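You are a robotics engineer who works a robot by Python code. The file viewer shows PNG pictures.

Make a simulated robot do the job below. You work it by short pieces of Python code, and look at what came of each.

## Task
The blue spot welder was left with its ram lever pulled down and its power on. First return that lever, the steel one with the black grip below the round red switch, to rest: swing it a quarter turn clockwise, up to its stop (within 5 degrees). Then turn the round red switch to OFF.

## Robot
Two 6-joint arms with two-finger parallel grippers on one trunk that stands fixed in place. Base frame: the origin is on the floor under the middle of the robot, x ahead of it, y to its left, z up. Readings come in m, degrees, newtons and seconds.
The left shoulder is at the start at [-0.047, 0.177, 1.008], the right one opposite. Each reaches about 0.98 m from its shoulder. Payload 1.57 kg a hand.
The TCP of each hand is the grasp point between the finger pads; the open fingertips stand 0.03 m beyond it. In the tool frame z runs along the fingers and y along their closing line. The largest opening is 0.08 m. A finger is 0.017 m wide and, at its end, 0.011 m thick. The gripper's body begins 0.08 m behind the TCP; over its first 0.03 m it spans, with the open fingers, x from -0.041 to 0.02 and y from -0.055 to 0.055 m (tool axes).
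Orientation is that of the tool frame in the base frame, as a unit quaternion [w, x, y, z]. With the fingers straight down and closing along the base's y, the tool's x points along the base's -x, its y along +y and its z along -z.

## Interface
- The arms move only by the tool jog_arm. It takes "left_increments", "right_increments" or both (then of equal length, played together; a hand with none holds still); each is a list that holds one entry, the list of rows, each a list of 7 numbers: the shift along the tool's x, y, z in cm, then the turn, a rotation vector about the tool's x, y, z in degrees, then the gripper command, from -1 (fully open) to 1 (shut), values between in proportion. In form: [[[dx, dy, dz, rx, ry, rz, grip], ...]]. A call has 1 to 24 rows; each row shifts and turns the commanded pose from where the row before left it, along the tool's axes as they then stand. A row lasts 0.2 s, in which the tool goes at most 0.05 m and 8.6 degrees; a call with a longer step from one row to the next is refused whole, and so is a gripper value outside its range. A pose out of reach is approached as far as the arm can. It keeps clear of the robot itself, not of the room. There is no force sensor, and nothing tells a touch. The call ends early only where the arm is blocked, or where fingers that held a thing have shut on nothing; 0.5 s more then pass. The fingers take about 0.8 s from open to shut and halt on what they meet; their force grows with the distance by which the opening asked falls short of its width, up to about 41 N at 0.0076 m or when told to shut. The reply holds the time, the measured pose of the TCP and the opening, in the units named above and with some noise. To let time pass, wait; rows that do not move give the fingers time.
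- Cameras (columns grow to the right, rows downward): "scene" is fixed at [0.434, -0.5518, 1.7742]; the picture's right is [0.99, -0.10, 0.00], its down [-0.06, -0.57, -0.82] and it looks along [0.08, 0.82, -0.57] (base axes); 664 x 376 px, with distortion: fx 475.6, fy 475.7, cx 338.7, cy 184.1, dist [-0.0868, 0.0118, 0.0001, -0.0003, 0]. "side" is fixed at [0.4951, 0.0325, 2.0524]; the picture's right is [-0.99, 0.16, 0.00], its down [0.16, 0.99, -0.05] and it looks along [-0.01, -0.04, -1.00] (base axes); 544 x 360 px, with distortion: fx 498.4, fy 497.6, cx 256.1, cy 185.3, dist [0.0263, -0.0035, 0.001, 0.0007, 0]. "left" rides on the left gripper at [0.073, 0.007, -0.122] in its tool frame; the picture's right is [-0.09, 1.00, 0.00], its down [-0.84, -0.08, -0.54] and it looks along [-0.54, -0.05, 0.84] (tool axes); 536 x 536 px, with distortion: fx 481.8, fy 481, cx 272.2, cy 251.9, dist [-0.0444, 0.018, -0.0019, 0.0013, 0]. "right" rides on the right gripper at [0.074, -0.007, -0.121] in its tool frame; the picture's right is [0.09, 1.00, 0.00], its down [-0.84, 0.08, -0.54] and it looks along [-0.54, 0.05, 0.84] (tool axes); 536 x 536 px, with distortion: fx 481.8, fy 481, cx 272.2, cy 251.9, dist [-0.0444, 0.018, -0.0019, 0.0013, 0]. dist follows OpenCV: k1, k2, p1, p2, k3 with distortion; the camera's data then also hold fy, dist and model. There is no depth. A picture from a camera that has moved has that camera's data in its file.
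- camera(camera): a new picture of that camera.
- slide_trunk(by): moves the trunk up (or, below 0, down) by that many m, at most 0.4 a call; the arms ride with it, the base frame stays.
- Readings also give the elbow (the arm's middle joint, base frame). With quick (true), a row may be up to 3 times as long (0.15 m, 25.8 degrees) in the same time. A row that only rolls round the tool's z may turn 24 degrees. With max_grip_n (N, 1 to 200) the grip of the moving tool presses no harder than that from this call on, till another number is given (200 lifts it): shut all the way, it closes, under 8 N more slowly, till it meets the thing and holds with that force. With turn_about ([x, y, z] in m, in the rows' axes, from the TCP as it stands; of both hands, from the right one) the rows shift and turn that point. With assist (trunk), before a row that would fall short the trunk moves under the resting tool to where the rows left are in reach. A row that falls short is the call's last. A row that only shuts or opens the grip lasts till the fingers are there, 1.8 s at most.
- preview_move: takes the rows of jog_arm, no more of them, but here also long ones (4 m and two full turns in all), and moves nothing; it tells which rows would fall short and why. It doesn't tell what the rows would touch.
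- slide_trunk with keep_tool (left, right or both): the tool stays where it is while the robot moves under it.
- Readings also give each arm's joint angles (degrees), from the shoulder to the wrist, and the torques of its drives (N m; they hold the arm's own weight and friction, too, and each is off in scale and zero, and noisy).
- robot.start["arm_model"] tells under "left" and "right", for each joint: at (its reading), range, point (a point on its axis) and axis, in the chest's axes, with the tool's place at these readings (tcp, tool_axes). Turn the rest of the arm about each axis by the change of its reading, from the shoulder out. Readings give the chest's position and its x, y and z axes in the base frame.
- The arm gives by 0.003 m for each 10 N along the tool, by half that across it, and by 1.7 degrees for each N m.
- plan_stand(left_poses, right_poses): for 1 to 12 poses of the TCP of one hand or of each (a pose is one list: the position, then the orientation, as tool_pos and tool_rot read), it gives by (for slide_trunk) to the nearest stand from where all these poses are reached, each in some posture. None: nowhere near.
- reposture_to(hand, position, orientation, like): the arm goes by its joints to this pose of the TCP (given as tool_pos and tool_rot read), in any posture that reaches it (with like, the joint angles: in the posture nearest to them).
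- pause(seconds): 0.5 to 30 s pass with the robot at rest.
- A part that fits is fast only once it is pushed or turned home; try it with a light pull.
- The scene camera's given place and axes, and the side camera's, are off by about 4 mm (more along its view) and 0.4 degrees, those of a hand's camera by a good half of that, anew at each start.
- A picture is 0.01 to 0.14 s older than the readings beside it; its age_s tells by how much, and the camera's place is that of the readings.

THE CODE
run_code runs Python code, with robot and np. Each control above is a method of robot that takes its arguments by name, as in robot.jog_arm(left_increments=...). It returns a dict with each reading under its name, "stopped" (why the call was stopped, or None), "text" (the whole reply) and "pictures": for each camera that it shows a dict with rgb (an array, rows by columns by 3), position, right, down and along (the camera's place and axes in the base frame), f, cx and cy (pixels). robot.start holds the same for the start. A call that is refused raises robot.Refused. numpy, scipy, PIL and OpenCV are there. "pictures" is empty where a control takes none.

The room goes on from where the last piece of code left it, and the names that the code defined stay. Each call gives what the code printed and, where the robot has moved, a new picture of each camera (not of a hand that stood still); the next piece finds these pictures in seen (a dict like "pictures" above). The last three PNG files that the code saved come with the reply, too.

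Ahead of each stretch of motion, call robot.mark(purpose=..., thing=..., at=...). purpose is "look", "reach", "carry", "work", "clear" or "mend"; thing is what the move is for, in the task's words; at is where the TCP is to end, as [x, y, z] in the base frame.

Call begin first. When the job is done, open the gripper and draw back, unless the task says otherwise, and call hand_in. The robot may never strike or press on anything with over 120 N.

Request:
begin()

```text
The code runs in /workdir/runs/start0.
time: 0.0
left_tool_pos: [0.3105, 0.1627, 1.361]
left_tool_rot: [0.0, 0.0, 1.0, 0.0]
left_grip_width: 0.0797
left_joint angles: [-2.7, 2.5, 0.0, 31.7, -0.3, 82.7, 2.7]
left_joint torques: [-0.44, -9.99, 0.28, -6.4, -0.07, 0.11, -0.14]
left_elbow: [0.0096, 0.1747, 1.345]
right_tool_pos: [0.3211, -0.1374, 1.359]
right_tool_rot: [0.0, -0.001, 1.0, 0.002]
right_grip_width: 0.08
right_joint angles: [-7.5, 5.6, 0.0, 30.8, -0.9, 82.7, 7.6]
right_joint torques: [0.23, -10.8, 0.36, -6.85, 0.1, 0.02, 0.0]
right_elbow: [0.0282, -0.173, 1.3465]
trunk travel left (down, up): [-0.289, 0.039]
chest position: [-0.0772, 0.0007, 1.0123]
chest axes: [[0.9918, 0.0004, -0.1275], [-0.0004, 1.0, 0.0], [0.1275, 0.0001, 0.9918]]
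at 0 s; pictures: scene, right, left, side
```

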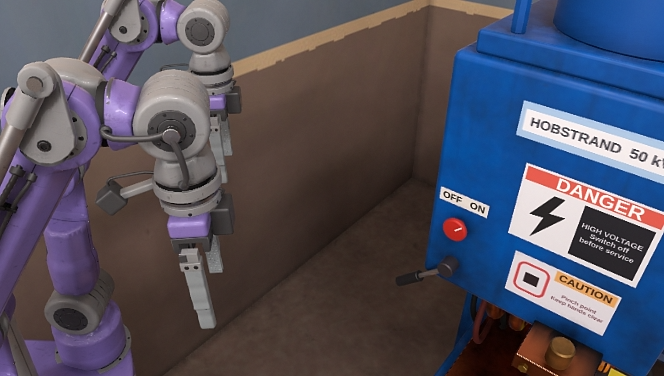

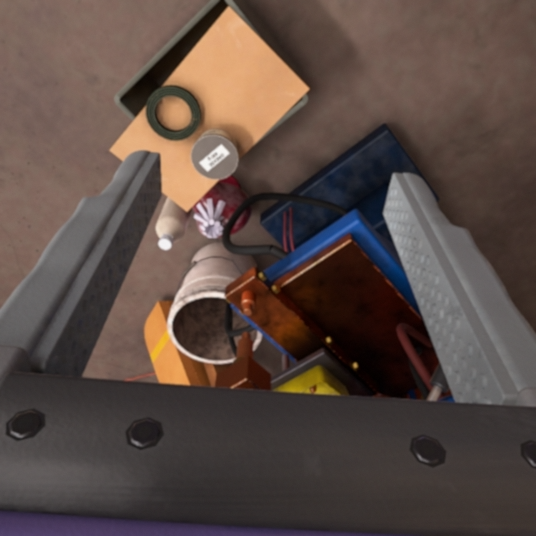

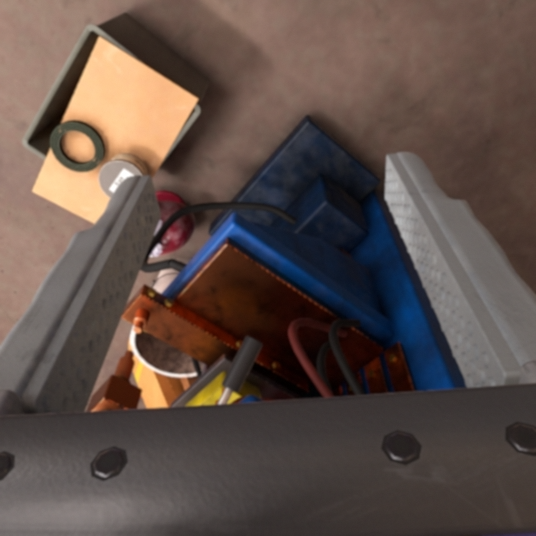

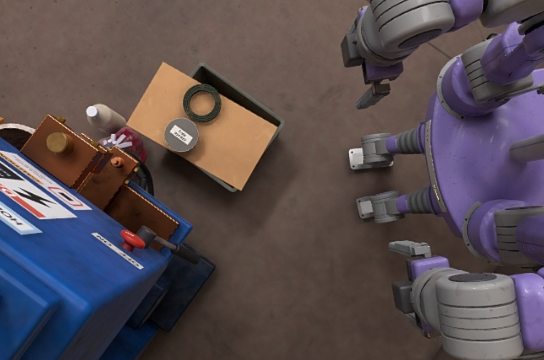

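```python
import cv2
from PIL import Image
print(robot.start.keys())
P=robot.start['pictures']
for k,v in P.items():
    print(k,{a:(b if a!='rgb' else b.shape) for a,b in v.items()})
print(robot.start['arm_model'])
def crop(p,x0,y0,x1,y1,s,name):
    im=Image.fromarray(p['rgb']).crop((x0,y0,x1,y1)).resize(((x1-x0)*s,(y1-y0)*s),Image.BICUBIC)
    im.save(name)
crop(P['scene'],380,175,520,305,7,'a.png')
crop(P['side'],80,200,220,300,7,'b.png')
crop(P['left'],180,310,300,420,7,'c.png')
```

```text
dict_keys(['stopped', 'text', 'time', 'left_tool_pos', 'left_tool_rot', 'left_grip_width', 'left_joint angles', 'left_joint torques', 'left_elbow', 'right_tool_pos', 'right_tool_rot', 'right_grip_width', 'right_joint angles', 'right_joint torques', 'right_elbow', 'trunk travel left (down, up)', 'chest position', 'chest axes', 'pictures', 'arm_model'])
scene {'position': array([ 0.434 , -0.5518,  1.7742]), 'right': array([ 0.9949, -0.101 ,  0.    ]), 'down': array([-0.0575, -0.5668, -0.8218]), 'along': array([ 0.083 ,  0.8176, -0.5697]), 'f': 475.6, 'cx': 338.7, 'cy': 184.1, 'fy': 475.7, 'dist': array([-0.0868,  0.0118,  0.0001, -0.0003,  0.    ]), 'model': 'radial', 'age_s': 0.099, 'rgb': (376, 664, 3)}
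right {'position': array([ 0.2476, -0.1465,  1.481 ]), 'right': array([-9.220e-02,  9.957e-01,  9.000e-04]), 'down': array([0.8357, 0.0769, 0.5437]), 'along': array([ 0.5413,  0.0509, -0.8393]), 'f': 481.8, 'cx': 272.2, 'cy': 251.9, 'fy': 481.0, 'dist': array([-0.0444,  0.018 , -0.0019,  0.0013,  0.    ]), 'model': 'radial', 'age_s': 0.036, 'rgb': (536, 536, 3)}
left {'position': array([0.2364, 0.171 , 1.4806]), 'right': array([ 9.160e-02,  9.958e-01, -9.000e-04]), 'down': array([ 0.8365, -0.0765,  0.5427]), 'along': array([ 0.5403, -0.0504, -0.8399]), 'f': 481.8, 'cx': 272.2, 'cy': 251.9, 'fy': 481.0, 'dist': array([-0.0444,  0.018 , -0.0019,  0.0013,  0.    ]), 'model': 'radial', 'age_s': 0.054, 'rgb': (536, 536, 3)}
side {'position': array([0.4951, 0.0325, 2.0524]), 'right': array([-0.9868,  0.1618,  0.    ]), 'down': array([ 0.1617,  0.9858, -0.0452]), 'along': array([-0.0073, -0.0446, -0.999 ]), 'f': 498.4, 'cx': 256.1, 'cy': 185.3, 'fy': 497.6, 'dist': array([ 0.0263, -0.0035,  0.001 ,  0.0007,  0.    ]), 'model': 'radial', 'age_s': 0.111, 'rgb': (360, 544, 3)}
{'left': {'at': [-2.66, 2.48, 0.0, 31.71, -0.34, 82.68, 2.7], 'range': [[-129.0, 129.0], [-52.0, 84.0], [0.0, 0.0], [28.0, 167.0], [-164.0, 164.0], [-115.0, 115.0], [-172.0, 172.0]], 'point': [[0.03, 0.1766, -0.1619], [0.03, 0.1766, 0.0], [0.0345, 0.1764, 0.1029], [0.0449, 0.1759, 0.3429], [0.2112, 0.1681, 0.6124], [0.3111, 0.1635, 0.6124], [0.3194, 0.1635, 0.5479]], 'axis': [[0.0, 0.0, 1.0], [0.0, 0.0, 0.0], [0.0, 0.0, 0.0], [0.0, 0.0, 0.0], [-0.9989, 0.0465, 0.0], [0.0465, 0.9989, 0.0059], [-0.1276, 0.0001, 0.9918]], 'slides': [False, False, False, False, False, False, False], 'tcp': [0.3392, 0.1635, 0.3942], 'tool_axes': [[-0.9918, -0.0003, -0.1276], [-0.0003, 1.0, -0.0001], [0.1276, -0.0001, -0.9918]]},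 'right': {'at': [-7.55, 5.61, 0.0, 30.76, -0.92, 82.71, 7.56], 'range': [[-129.0, 129.0], [-52.0, 84.0], [0.0, 0.0], [28.0, 167.0], [-164.0, 164.0], [-115.0, 115.0], [-172.0, 172.0]], 'point': [[0.03, -0.1766, -0.1619], [0.03, -0.1766, 0.0], [0.04, -0.1752, 0.1025], [0.0632, -0.1722, 0.3416], [0.2239, -0.1509, 0.6138], [0.323, -0.1377, 0.6138], [0.3313, -0.1377, 0.5493]], 'axis': [[0.0, 0.0, -1.0], [0.0, 0.0, 0.0], [0.0, 0.0, 0.0], [0.0, 0.0, 0.0], [0.9913, 0.1313, 0.0], [-0.1313, 0.9912, -0.0161], [0.1279, 0.0009, -0.9918]], 'slides': [False, False, False, False, False, False, False], 'tcp': [0.3512, -0.1376, 0.3956], 'tool_axes': [[-0.9918, -0.0008, -0.1279], [-0.0009, 1.0, 0.0008], [0.1279, 0.0009, -0.9918]]}}
at 0 s; pictures: a.png, b.png, c.png
```

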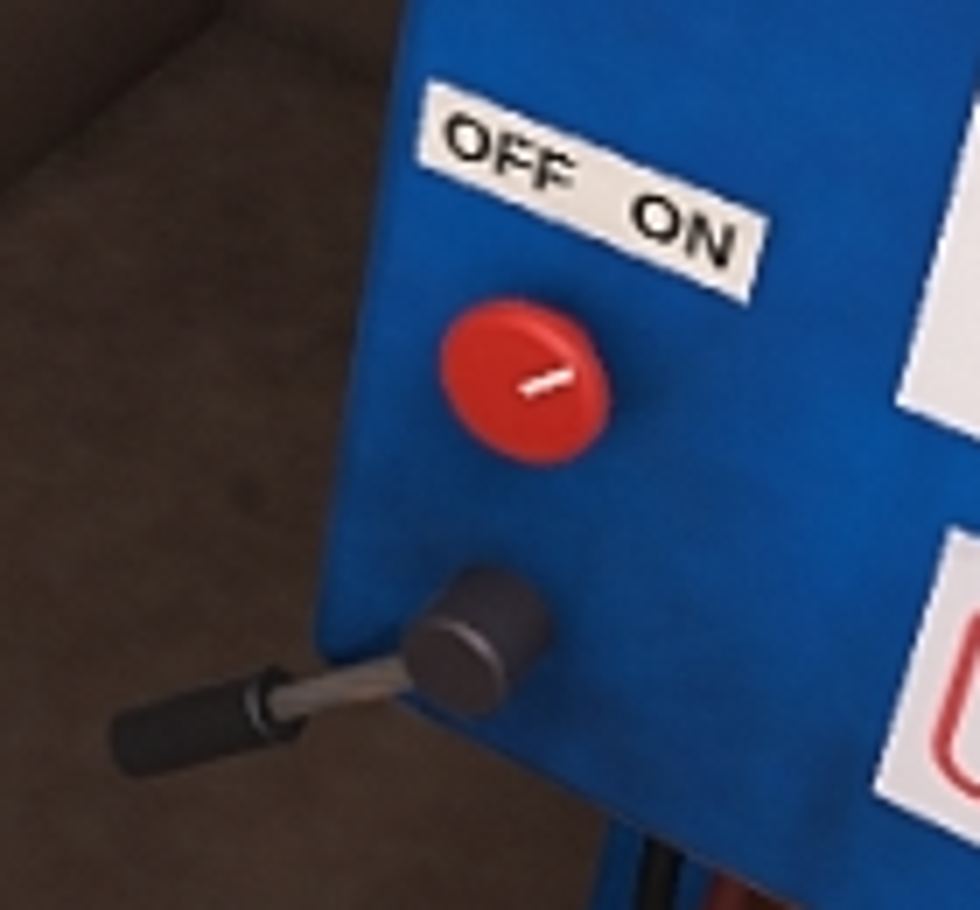

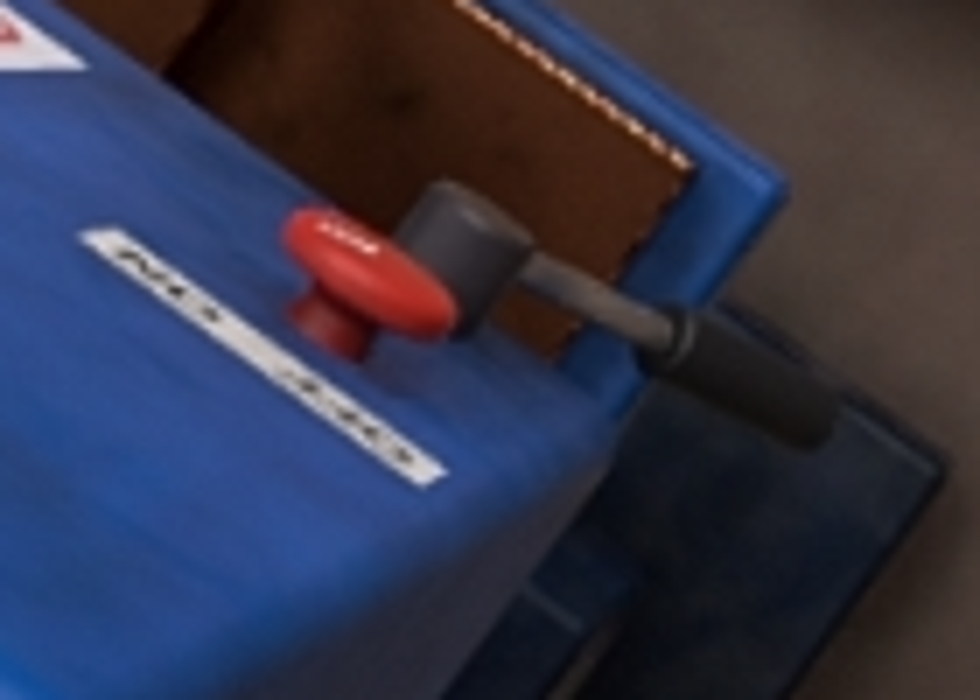

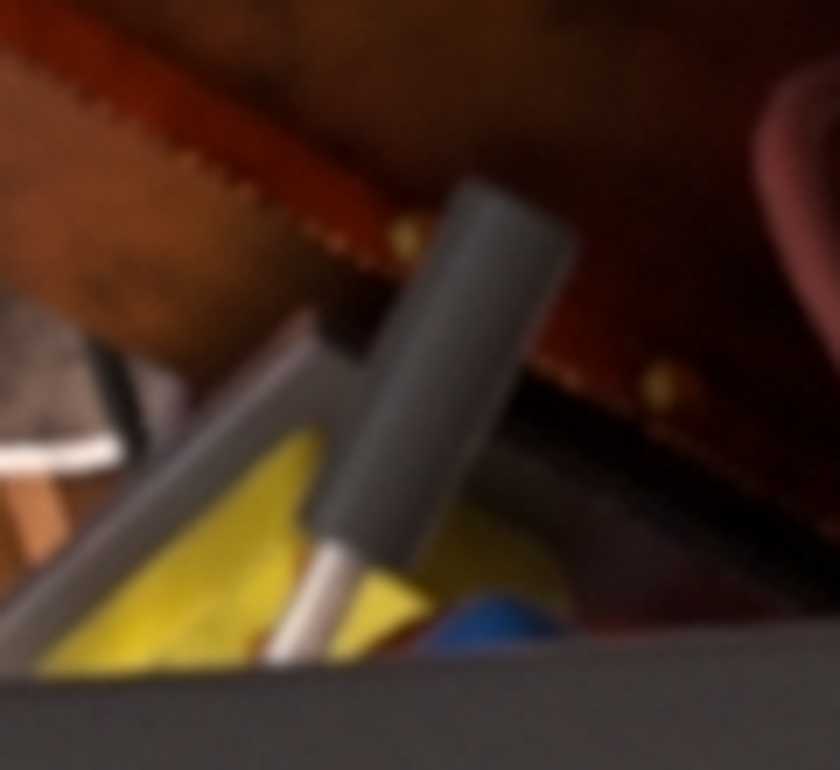

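```python
from scipy.spatial.transform import Rotation as R
np.set_printoptions(precision=4,suppress=True)
def K(p): return np.array([[p['f'],0,p['cx']],[0,p['fy'],p['cy']],[0,0,1]])
def RC(p): return np.array([p['right'],p['down'],p['along']])
def ray(p,uv):
    x=cv2.undistortPoints(np.array([[uv]],float),K(p),np.array(p['dist']))[0,0]
    d=RC(p).T@np.array([x[0],x[1],1]); return np.array(p['position']),d/np.linalg.norm(d)
def proj(p,X):
    X=np.atleast_2d(X); c=(X-p['position'])@RC(p).T
    return cv2.projectPoints(c,np.zeros(3),np.zeros(3),K(p),np.array(p['dist']))[0][:,0]
def tri(obs):
    A=np.zeros((3,3));b=np.zeros(3)
    for p,uv in obs:
        o,d=ray(p,uv);M=np.eye(3)-np.outer(d,d);A+=M;b+=M@o
    X=np.linalg.solve(A,b)
    return X,[np.round(proj(p,X)[0]-uv,1) for p,uv in obs]
def cp(x0,y0,s): return lambda u,v:(x0+(u+.5)/s-.5,y0+(v+.5)/s-.5)
a=cp(380,175,7);b=cp(80,200,7);c=cp(180,310,7)
S,D,L=P['scene'],P['side'],P['left']
pts={'lab_tl':[(S,a(429,79)),(D,b(424,488))],
'lab_tr':[(S,a(770,217)),(D,b(78,238))],
'lab_br':[(S,a(748,305)),(D,b(114,228))],
'lab_bl':[(S,a(416,162)),(D,b(449,469))],
'mark_in':[(S,a(520,390)),(D,b(377,249))],
'mark_out':[(S,a(573,373)),(D,b(320,226))],
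'hubface':[(S,a(453,668)),(D,b(485,215))],
'gripend':[(S,a(120,745)),(D,b(825,420)),(L,c(523,210))],
'gripstart':[(S,a(280,703)),(D,b(668,340)),(L,c(355,555))],
}
T={}
for k,o in pts.items():
    T[k],e=tri(o);print(k,T[k],e)
crop(S,430,0,664,376,3,'a.png')
crop(D,0,120,230,360,4,'b.png')
```

```text
lab_tl [0.6778 0.0947 1.3078] [array([ 0.9, -0.1]), array([1.1, 0. ])]
lab_tr [0.7417 0.0307 1.3087] [array([ 1. , -0.2]), array([1.2, 0.1])]
lab_br [0.7415 0.0299 1.2833] [array([ 1.4, -0.2]), array([1.6, 0.1])]
lab_bl [0.6776 0.0936 1.2833] [array([ 1.1, -0.1]), array([1.2, 0. ])]
mark_in [0.6944 0.0442 1.2491] [array([ 1.2, -0.1]), array([1.2, 0. ])]
mark_out [0.7037 0.0368 1.2598] [array([ 1.1, -0.1]), array([1.2, 0.1])]
hubface [0.6889 0.0414 1.1577] [array([ 1.1, -0.1]), array([1.1, 0. ])]
gripend [0.6236 0.114  1.063 ] [array([ 1.5, -0.7]), array([ 1.1, -0.4]), array([ 0. , -1.1])]
gripstart [0.6576 0.0833 1.1063] [array([ 0.7, -0.2]), array([0.5, 0.2]), array([-0.5, -0.4])]
at 0 s; pictures: a.png, b.png
```

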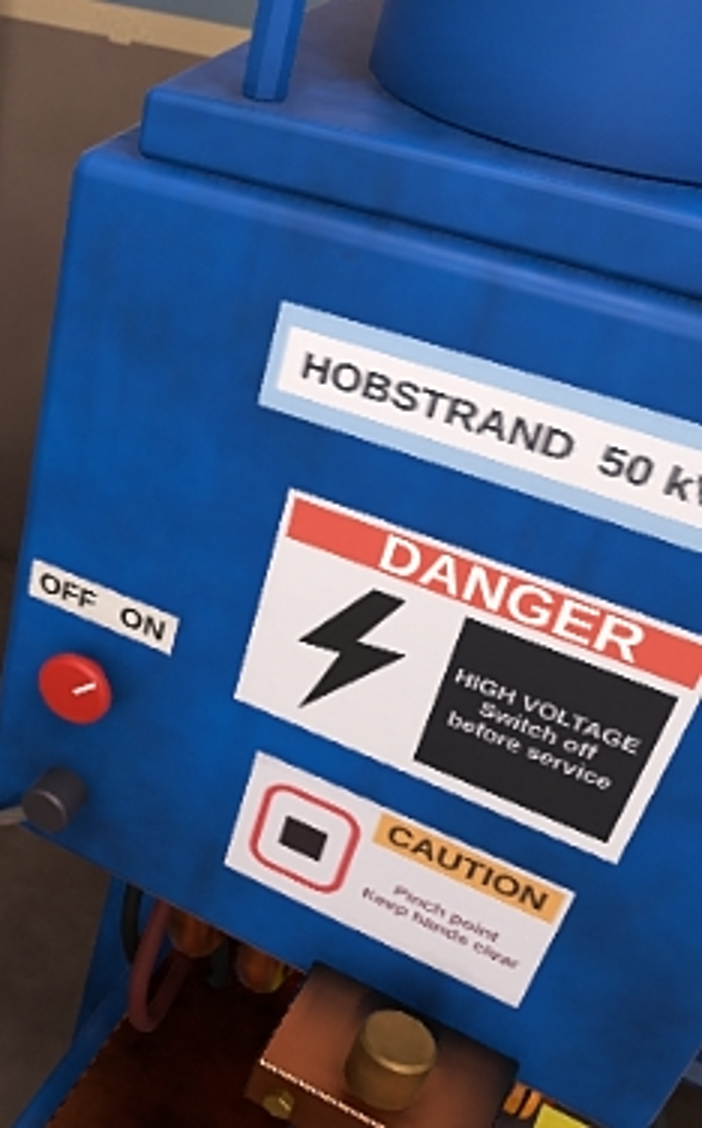

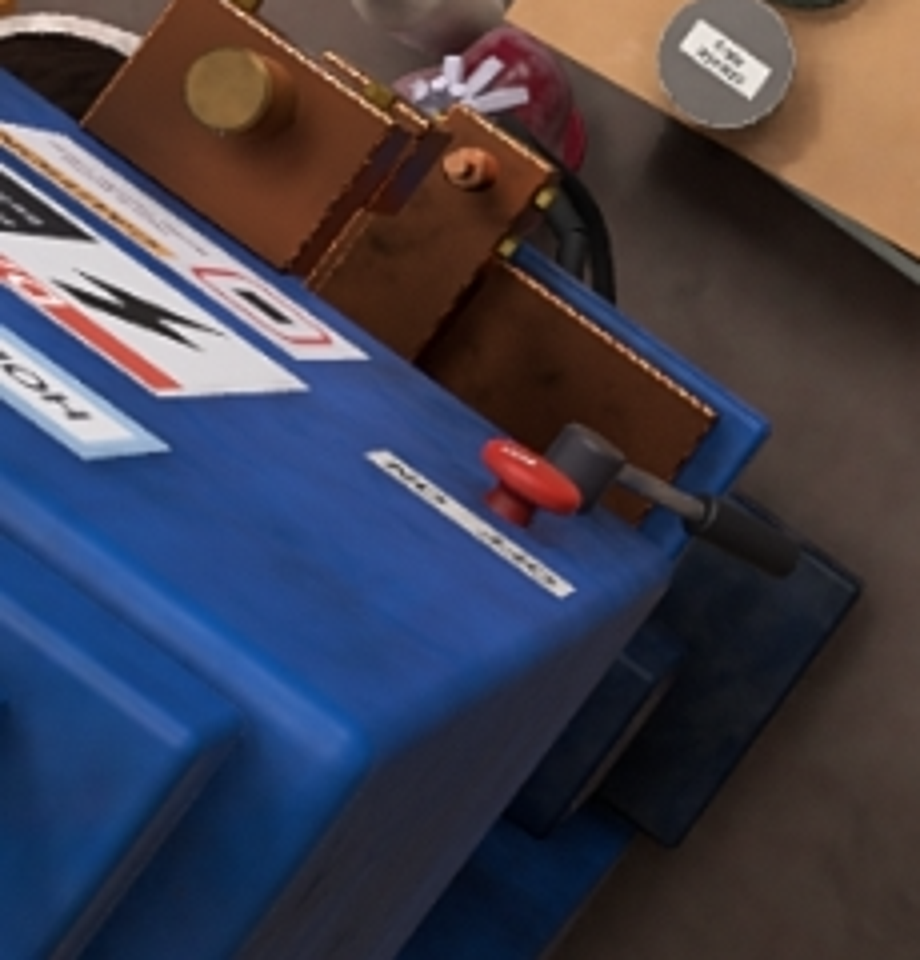

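```python
a2=cp(430,0,3);b2=cp(0,120,4)
pts2={'hob_tl':[(S,a2(282,301)),(D,b2(84,460))],
'hob_bl':[(S,a2(258,404)),(D,b2(172,450))],
'dan_tl':[(S,a2(289,488)),(D,b2(161,397))],
'dan_bl':[(S,a2(234,697)),(D,b2(310,389))],
'cau_tl':[(S,a2(257,750)),(D,b2(298,360))],
'cau_bl':[(S,a2(224,862)),(D,b2(371,358))]}
for k,o in pts2.items():
    T[k],e=tri(o);print(k,T[k],e)
Q=np.array([T[k] for k in T if k[:3] in('lab','hob','dan','cau')])
m=Q.mean(0);u,s,vt=np.linalg.svd(Q-m);print(vt,s)
u,s,vt=np.linalg.svd((Q-m)[:,:2]);print(vt,s)
# horizontal direction from the long edges in scene
for uv0,uv1,z in [(a2(234,697),a2(617,862),T['dan_bl'][2]),(a2(257,750),a2(576,893),T['cau_tl'][2]),(a2(224,862),a2(518,1008),T['cau_bl'][2])]:
    X=[]
    for uv in(uv0,uv1):
        o,d=ray(S,uv);X.append(o+d*(z-o[2])/d[2])
    dd=X[1]-X[0];print(X,np.degrees(np.arctan2(dd[1],dd[0])),np.linalg.norm(dd))
ang=np.radians(-45)
U=np.array([np.cos(ang),np.sin(ang),0]);Z=np.array([0,0,1.]);N=np.cross(U,Z)
print(N)
O=np.mean([T[k] for k in T if k[:3]=='lab'],0);O[2]=0
for k in T: print(k,np.array([U,Z,N])@(T[k]-O))
```

```text
hob_tl [0.7527 0.0201 1.5004] [array([ 1.6, -0.4]), array([2.2, 0.2])]
hob_bl [0.7522 0.0201 1.446 ] [array([ 1.4, -0.3]), array([1.7, 0.2])]
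dan_tl [0.7692 0.002  1.4083] [array([ 1.5, -0.3]), array([1.8, 0.2])]
dan_bl [0.7693 0.0018 1.2745] [array([ 1.5, -0.2]), array([1.6, 0.1])]
cau_tl [ 0.7828 -0.0117  1.2465] [array([ 1.2, -0.2]), array([1.3, 0.1])]
cau_bl [ 0.7824 -0.0123  1.1587] [array([ 1.1, -0.1]), array([1.1, 0.1])]
[[-0.0315  0.0377  0.9988]
 [-0.7033  0.7092 -0.049 ]
 [-0.7102 -0.704   0.0042]] [0.3047 0.1628 0.0011]
[[ 0.7037 -0.7105]
 [-0.7105 -0.7037]] [0.1632 0.0017]
[array([0.7667, 0.0015, 1.2745]), array([ 0.908 , -0.1382,  1.2745])] -44.66484478502216 0.19872291846756251
[array([ 0.7807, -0.0119,  1.2465]), array([ 0.9006, -0.1316,  1.2465])] -44.93924555206703 0.16945177165615039
[array([ 0.7804, -0.0123,  1.1587]), array([ 0.8995, -0.1332,  1.1587])] -45.4128727294904 0.16974259106993334
[-0.7071 -0.7071  0.    ]
lab_tl [-0.0455  1.3078 -0.0005]
lab_tr [ 0.045   1.3087 -0.0004]
lab_br [0.0454 1.2833 0.0004]
lab_bl [-0.0449  1.2833  0.0005]
mark_in [0.002  1.2491 0.0236]
mark_out [0.0138 1.2598 0.0222]
hubface [0.0001 1.1577 0.0294]
gripend [-0.0974  1.063   0.0243]
gripstart [-0.0516  1.1063  0.0219]
hob_tl [ 0.0603  1.5004 -0.0006]
hob_bl [ 0.06    1.446  -0.0003]
dan_tl [0.0847 1.4083 0.0005]
dan_bl [0.085  1.2745 0.0005]
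cau_tl [0.1041 1.2465 0.0006]
cau_bl [0.1041 1.1587 0.0013]
at 0 s; pictures: none, as the robot has not moved
```

```python
B=np.array([U,Z,N]).T
def W(u,z,n): return O+B@np.array([u,z,n])
def F(X): return B.T@(np.array(X)-O)
def er(th): th=np.radians(th); return np.cos(th)*U+np.sin(th)*Z
def Rt(th):
    x=er(th);z=-N;return R.from_matrix(np.array([x,np.cross(z,x),z]).T)
def q2R(q): return R.from_quat([q[1],q[2],q[3],q[0]])
def R2q(r): q=r.as_quat();return [q[3],q[0],q[1],q[2]]
def onplane(p,uv,n):
    o,d=ray(p,uv);t=(n-(o-O)@N)/(d@N);return F(o+t*d)
print('edges',onplane(S,a(400,60),-.005),onplane(S,a(318,630),-.005),onplane(S,a(600,815),0),onplane(S,a(770,905),0))
def circ(C,ax,r,n=40):
    ax=ax/np.linalg.norm(ax);e1=np.cross(ax,[.3,.2,.9]);e1/=np.linalg.norm(e1);e2=np.cross(ax,e1)
    t=np.linspace(0,2*np.pi,n);return C+r*(np.outer(np.cos(t),e1)+np.outer(np.sin(t),e2))
def overlay(p,curves,box,s,name,off=(0,0)):
    x0,y0,x1,y1=box
    im=np.array(Image.fromarray(p['rgb']).crop(box).resize(((x1-x0)*s,(y1-y0)*s),Image.BICUBIC))
    im=(255*(im/255.)**0.7).astype(np.uint8)
    for cu in curves:
        uv=(proj(p,cu)+off-[x0,y0]+.5)*s-.5
        cv2.polylines(im,[np.round(uv).astype(np.int32)],False,(0,255,0),1,cv2.LINE_AA)
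    Image.fromarray(im).save(name)
def model(th,hz=1.158,kz=1.248,ln=.022):
    H=W(0,hz,ln)
    return [circ(W(0,hz,.03),N,.016),circ(W(0,hz,0),N,.016),circ(W(0,kz,.016),N,.022),circ(H+.073*er(th),er(th),.01),circ(H+.134*er(th),er(th),.01),np.array([H,H+.134*er(th)]),
     np.array([W(-.045,1.308,0),W(.045,1.308,0),W(.045,1.283,0),W(-.045,1.283,0),W(-.045,1.308,0)])]
overlay(S,model(225),(380,175,520,305),7,'a.png',(-1.1,0.1))
overlay(D,model(225),(80,200,220,300),7,'b.png',(-1.2,0))

def rows_from(p0,r0,poses):
    rows=[]
    for p,r,g in poses:
        rows.append([*(100*r0.inv().apply(p-p0)),*np.degrees((r0.inv()*r).as_rotvec()),float(g)]);p0,r0=p,r
    return [[float(x) for x in r] for r in rows]
def ease(n,k=0.25):
    t=(np.arange(n)+.5)/n;v=np.minimum(1,np.minimum(t,1-t)/k);return np.cumsum(v)/v.sum()
def line(p0,r0,g0,p1,r1,g1,n):
    rv=(r0.inv()*r1).as_rotvec()
    return [(p0+s*(p1-p0),r0*R.from_rotvec(s*rv),g0+s*(g1-g0)) for s in ease(n)]
def gw(w): return 1-2*w/.08
st=robot.start
cp_,cr_=np.array(st['right_tool_pos']),q2R(st['right_tool_rot'])
rg=.108
poses=[[*(W(0,1.158,n)+rg*er(th)),*R2q(Rt(th))] for th,n in[(225,.11),(225,.038),(180,.038),(133,.038),(135,.09)]]+[[*W(0,1.248,n),*R2q(Rt(th))] for th,n in[(135,.036),(225,.036),(225,.15)]]
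print(robot.plan_stand(right_poses=[[float(x) for x in p] for p in poses])['text'])
pre=W(0,1.158,.11)+rg*er(225)
path=line(cp_,cr_,-1,pre,Rt(225),gw(.056),16)
rows=rows_from(cp_,cr_,path)
print(np.array(rows))
print(robot.preview_move(right_increments=[rows])['text'])
```

```text
edges [-0.0576  1.3055 -0.005 ] [-0.0574  1.1097 -0.005 ] [ 0.0353  1.1008 -0.    ] [ 0.0854  1.1001 -0.    ]
by: 0.0
[[-0.2678  0.1815  0.2897 -0.6601 -0.6633 -0.0004 -0.9938]
 [-0.7933  0.5344  0.8844 -1.9804 -1.99   -0.0012 -0.975 ]
 [-1.2697  0.8385  1.5489 -3.3006 -3.3166 -0.0019 -0.9437]
 [-1.6473  1.0441  2.3316 -4.6208 -4.6432 -0.0027 -0.9   ]
 [-1.6571  0.9687  2.8956 -5.2809 -5.3065 -0.0031 -0.85  ]
 [-1.3785  0.6913  3.113  -5.2809 -5.3065 -0.0031 -0.8   ]
 [-1.0822  0.3964  3.2773 -5.2809 -5.3065 -0.0031 -0.75  ]
 [-0.7732  0.0888  3.3857 -5.2809 -5.3065 -0.0031 -0.7   ]
 [-0.4568 -0.2261  3.4364 -5.2809 -5.3065 -0.0031 -0.65  ]
 [-0.1385 -0.5429  3.4285 -5.2809 -5.3065 -0.0031 -0.6   ]
 [ 0.1765 -0.8563  3.3622 -5.2809 -5.3065 -0.0031 -0.55  ]
 [ 0.4826 -1.1609  3.2385 -5.2809 -5.3065 -0.0031 -0.5   ]
 [ 0.6779 -1.2701  2.6772 -4.6208 -4.6432 -0.0027 -0.4562]
 [ 0.6344 -1.0565  1.7876 -3.3006 -3.3166 -0.0019 -0.425 ]
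 [ 0.441  -0.6939  1.0105 -1.9804 -1.99   -0.0012 -0.4062]
 [ 0.1585 -0.2427  0.3233 -0.6601 -0.6633 -0.0004 -0.4   ]]
every row is in reach
at 0 s; pictures: scene, side, a.png, b.png
```

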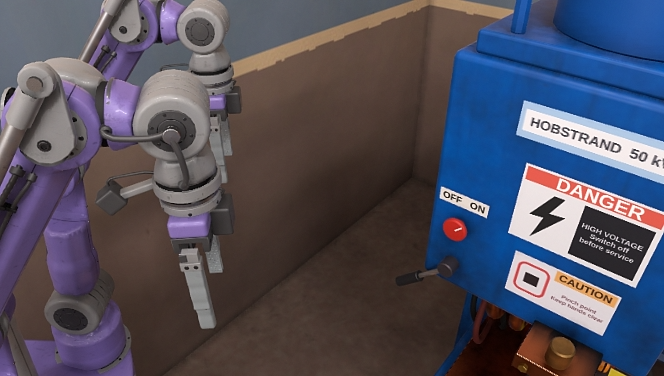

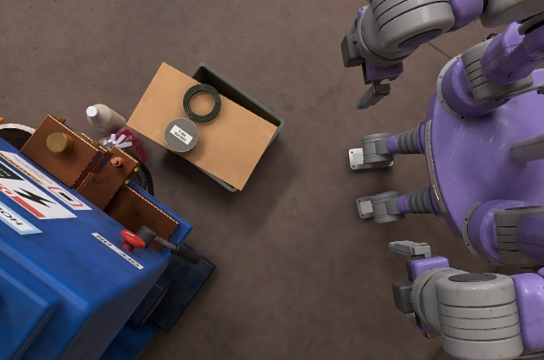

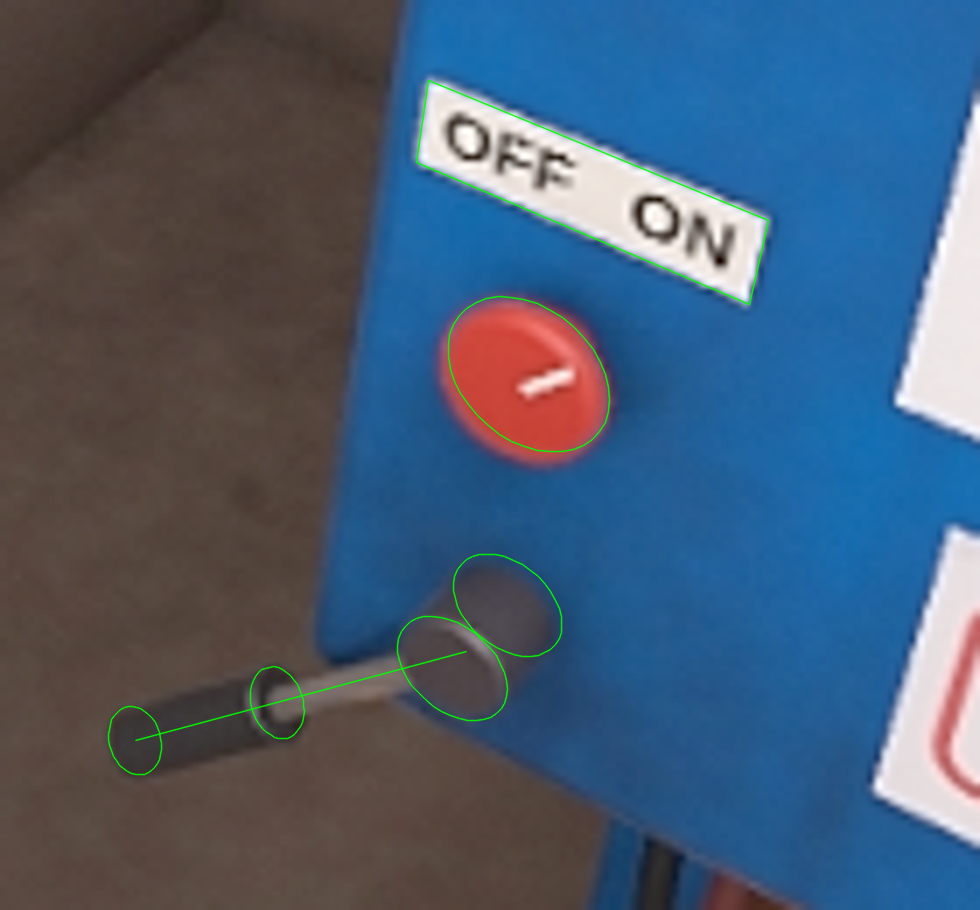

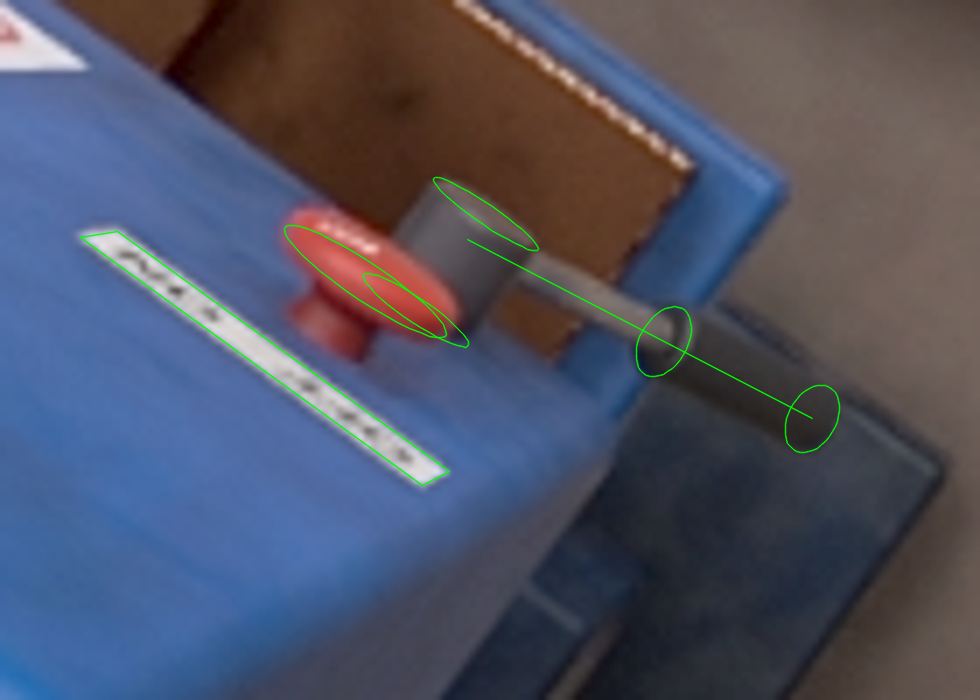

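```python
chain=[(np.array(p[:3]),q2R(p[3:]),-0.4) for p in poses]
t=robot.preview_move(right_increments=[rows_from(cp_,cr_,chain)])['text'];print(t)
def go(path,**kw):
    global cp_,cr_,cg_,last
    rows=rows_from(cp_,cr_,path)
    last=robot.jog_arm(right_increments=[rows],**kw)
    cp_,cr_,cg_=path[-1]
    print(last['text']);print('stopped',last['stopped'])
    mp=np.array(last['right_tool_pos']);mr=q2R(last['right_tool_rot'])
    print('face coords',F(mp),'err mm',1000*B.T@(mp-cp_),'rot err',np.degrees((cr_.inv()*mr).as_rotvec()))
    return last
if 'every row is in reach' in t:
    robot.mark(purpose='reach',thing='ram lever',at=[float(x) for x in pre])
    go(path)
```

```text
every row is in reach
time: 3.7
left_tool_pos: [0.3106, 0.1626, 1.361]
left_tool_rot: [0.0, 0.0, 1.0, 0.0]
left_grip_width: 0.0797
left_joint angles: [-2.6, 2.5, 0.0, 31.7, -0.3, 82.7, 2.7]
left_joint torques: [-0.44, -10.1, 0.34, -6.3, -0.1, 0.17, -0.14]
left_elbow: [0.0096, 0.1747, 1.345]
right_tool_pos: [0.5805, 0.0381, 1.0808]
right_tool_rot: [0.5, 0.0, 0.708, 0.499]
right_grip_width: 0.0579
right_joint angles: [-7.4, 18.7, 0.0, 127.3, 98.3, 38.2, -56.8]
right_joint torques: [-0.23, -16.5, 0.28, -8.93, 0.6, 0.13, 0.05]
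right_elbow: [0.1047, -0.1593, 1.3161]
right joints allow a turn about the tool's z of: [230.0, -110.0]
trunk travel left (down, up): [-0.289, 0.039]
chest position: [-0.0772, 0.0007, 1.0123]
chest axes: [[0.9918, 0.0, -0.1276], [0.0, 1.0, 0.0], [0.1276, 0.0, 0.9918]]
stopped None
face coords [-0.0742  1.0808  0.1084] err mm [ 2.1416 -0.8325 -1.6022] rot err [ 0.1322  0.0512 -0.0573]
at 4 s; pictures: scene, right, side
```

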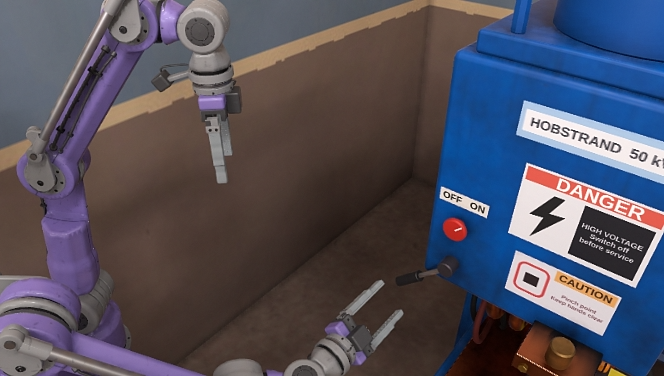

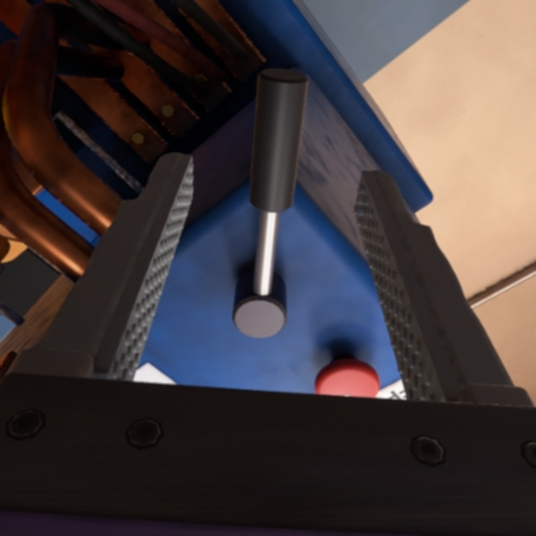

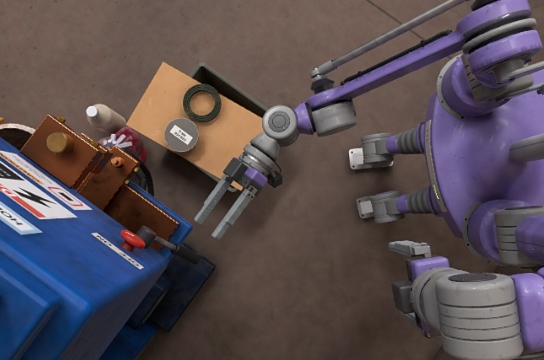

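```python
H1=seen['right'];S1=seen['scene'];D1=seen['side'];r1=last
print({k:v for k,v in H1.items() if k!='rgb'})
overlay(H1,model(225)[:-1],(200,50,420,410),3,'a.png')
def fingers(r):
    mp=np.array(r['right_tool_pos']);mr=q2R(r['right_tool_rot']);w=r['right_grip_width']/2
    out=[]
    for s in(-1,1):
        out.append(mp+mr.apply([[-.0085,s*w,.03],[.0085,s*w,.03],[.0085,s*(w+.011),.03],[-.0085,s*(w+.011),.03],[-.0085,s*w,.03],[-.0085,s*w,-.04]]))
    return out
overlay(S1,fingers(r1),(330,260,430,360),9,'b.png')
overlay(D1,fingers(r1),(170,160,270,260),9,'c.png')
```

```text
{'position': array([ 0.4614, -0.014 ,  1.0238]), 'right': array([-0.5446,  0.5443,  0.638 ]), 'down': array([-0.0035, -0.7622,  0.6473]), 'along': array([0.8387, 0.3503, 0.417 ]), 'f': 481.8, 'cx': 272.2, 'cy': 251.9, 'fy': 481.0, 'dist': array([-0.0444,  0.018 , -0.0019,  0.0013,  0.    ]), 'model': 'radial', 'age_s': 0.021}
at 4 s; pictures: a.png, b.png, c.png
```

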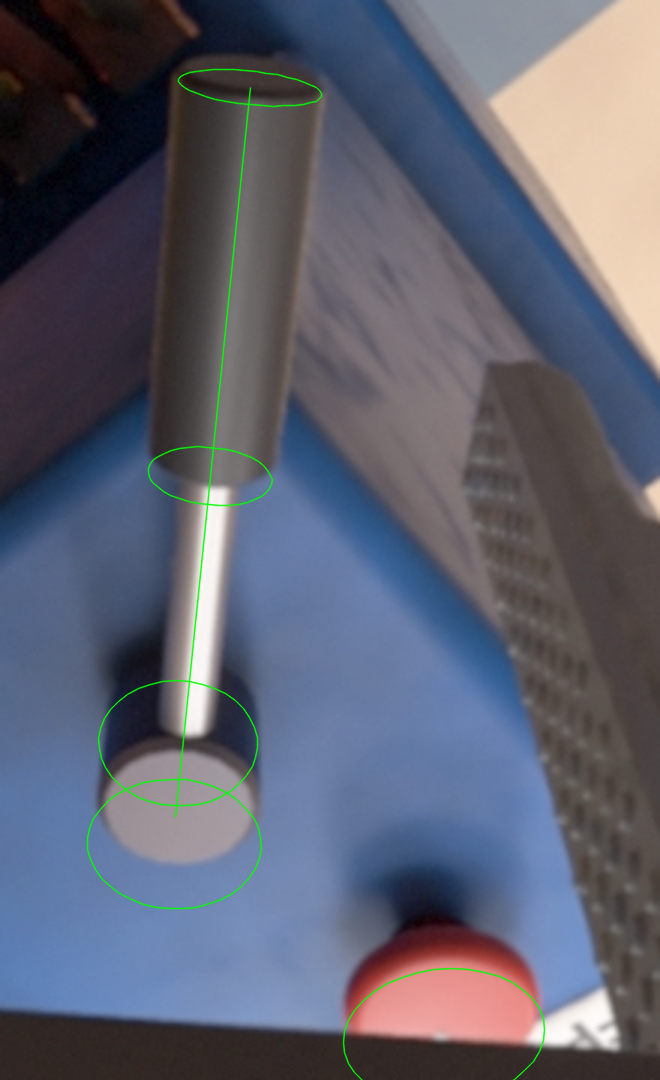

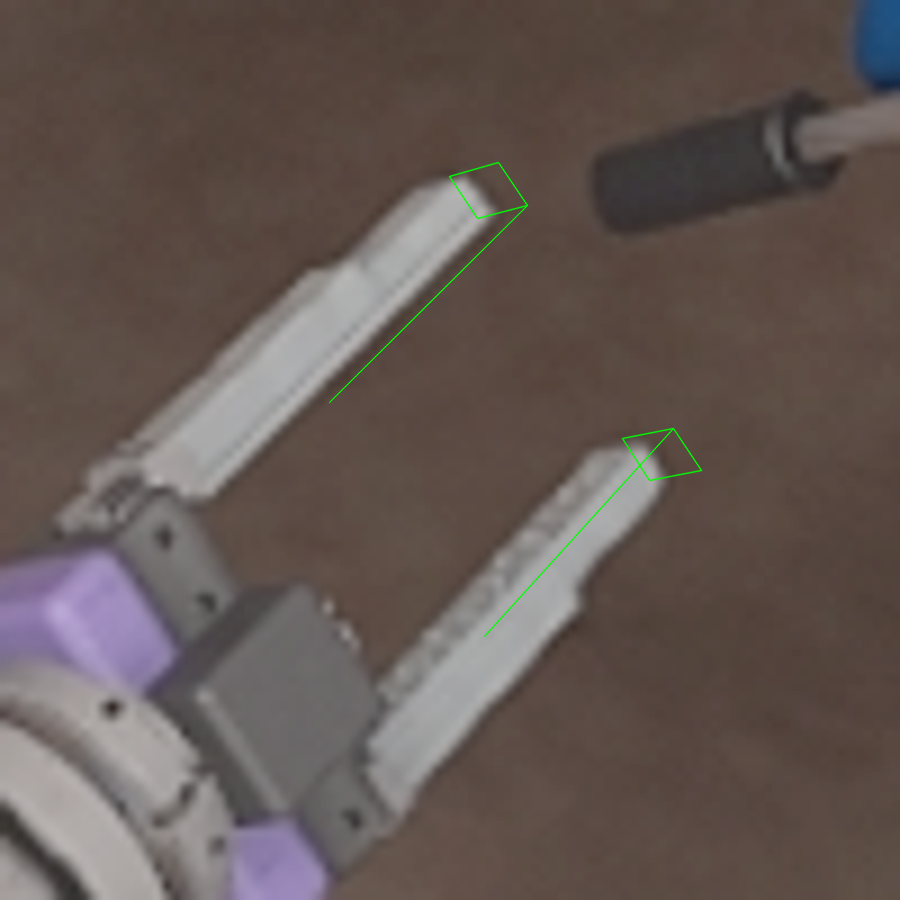

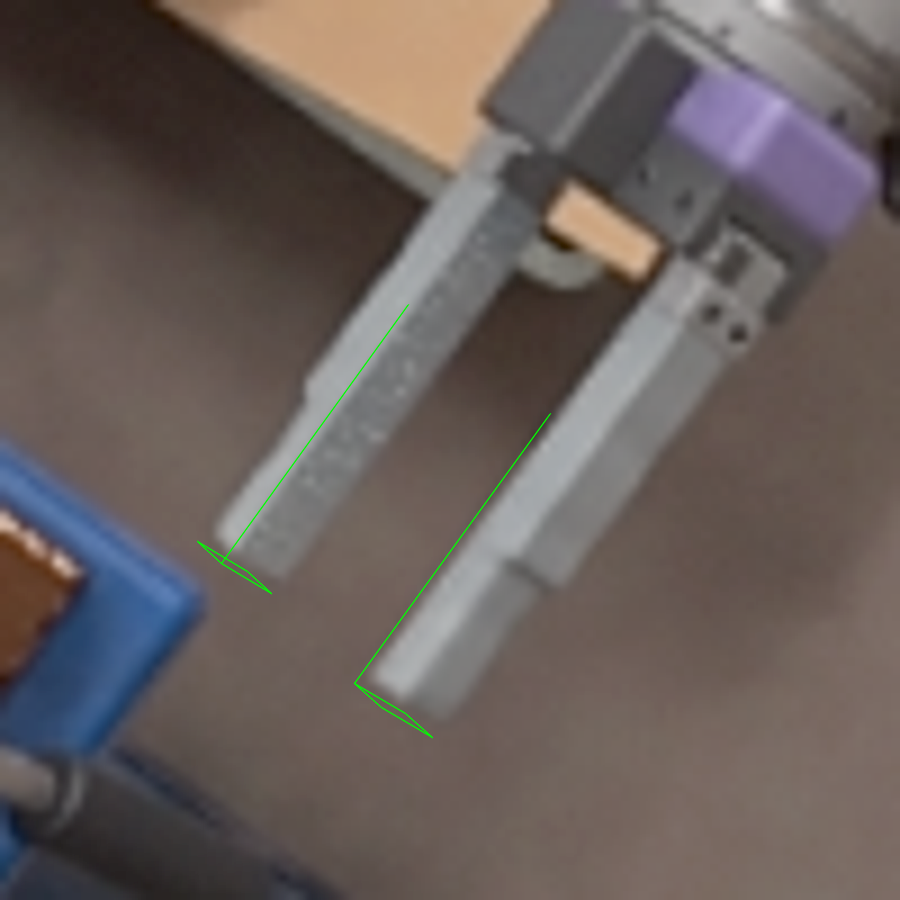

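```python
overlay(H1,fingers(r1),(130,130,430,280),3,'a.png')
overlay(H1,[],(220,260,400,410),6,'b.png')
overlay(H1,[],(230,50,330,230),6,'c.png')
```

```text
at 4 s; pictures: a.png, b.png, c.png
```

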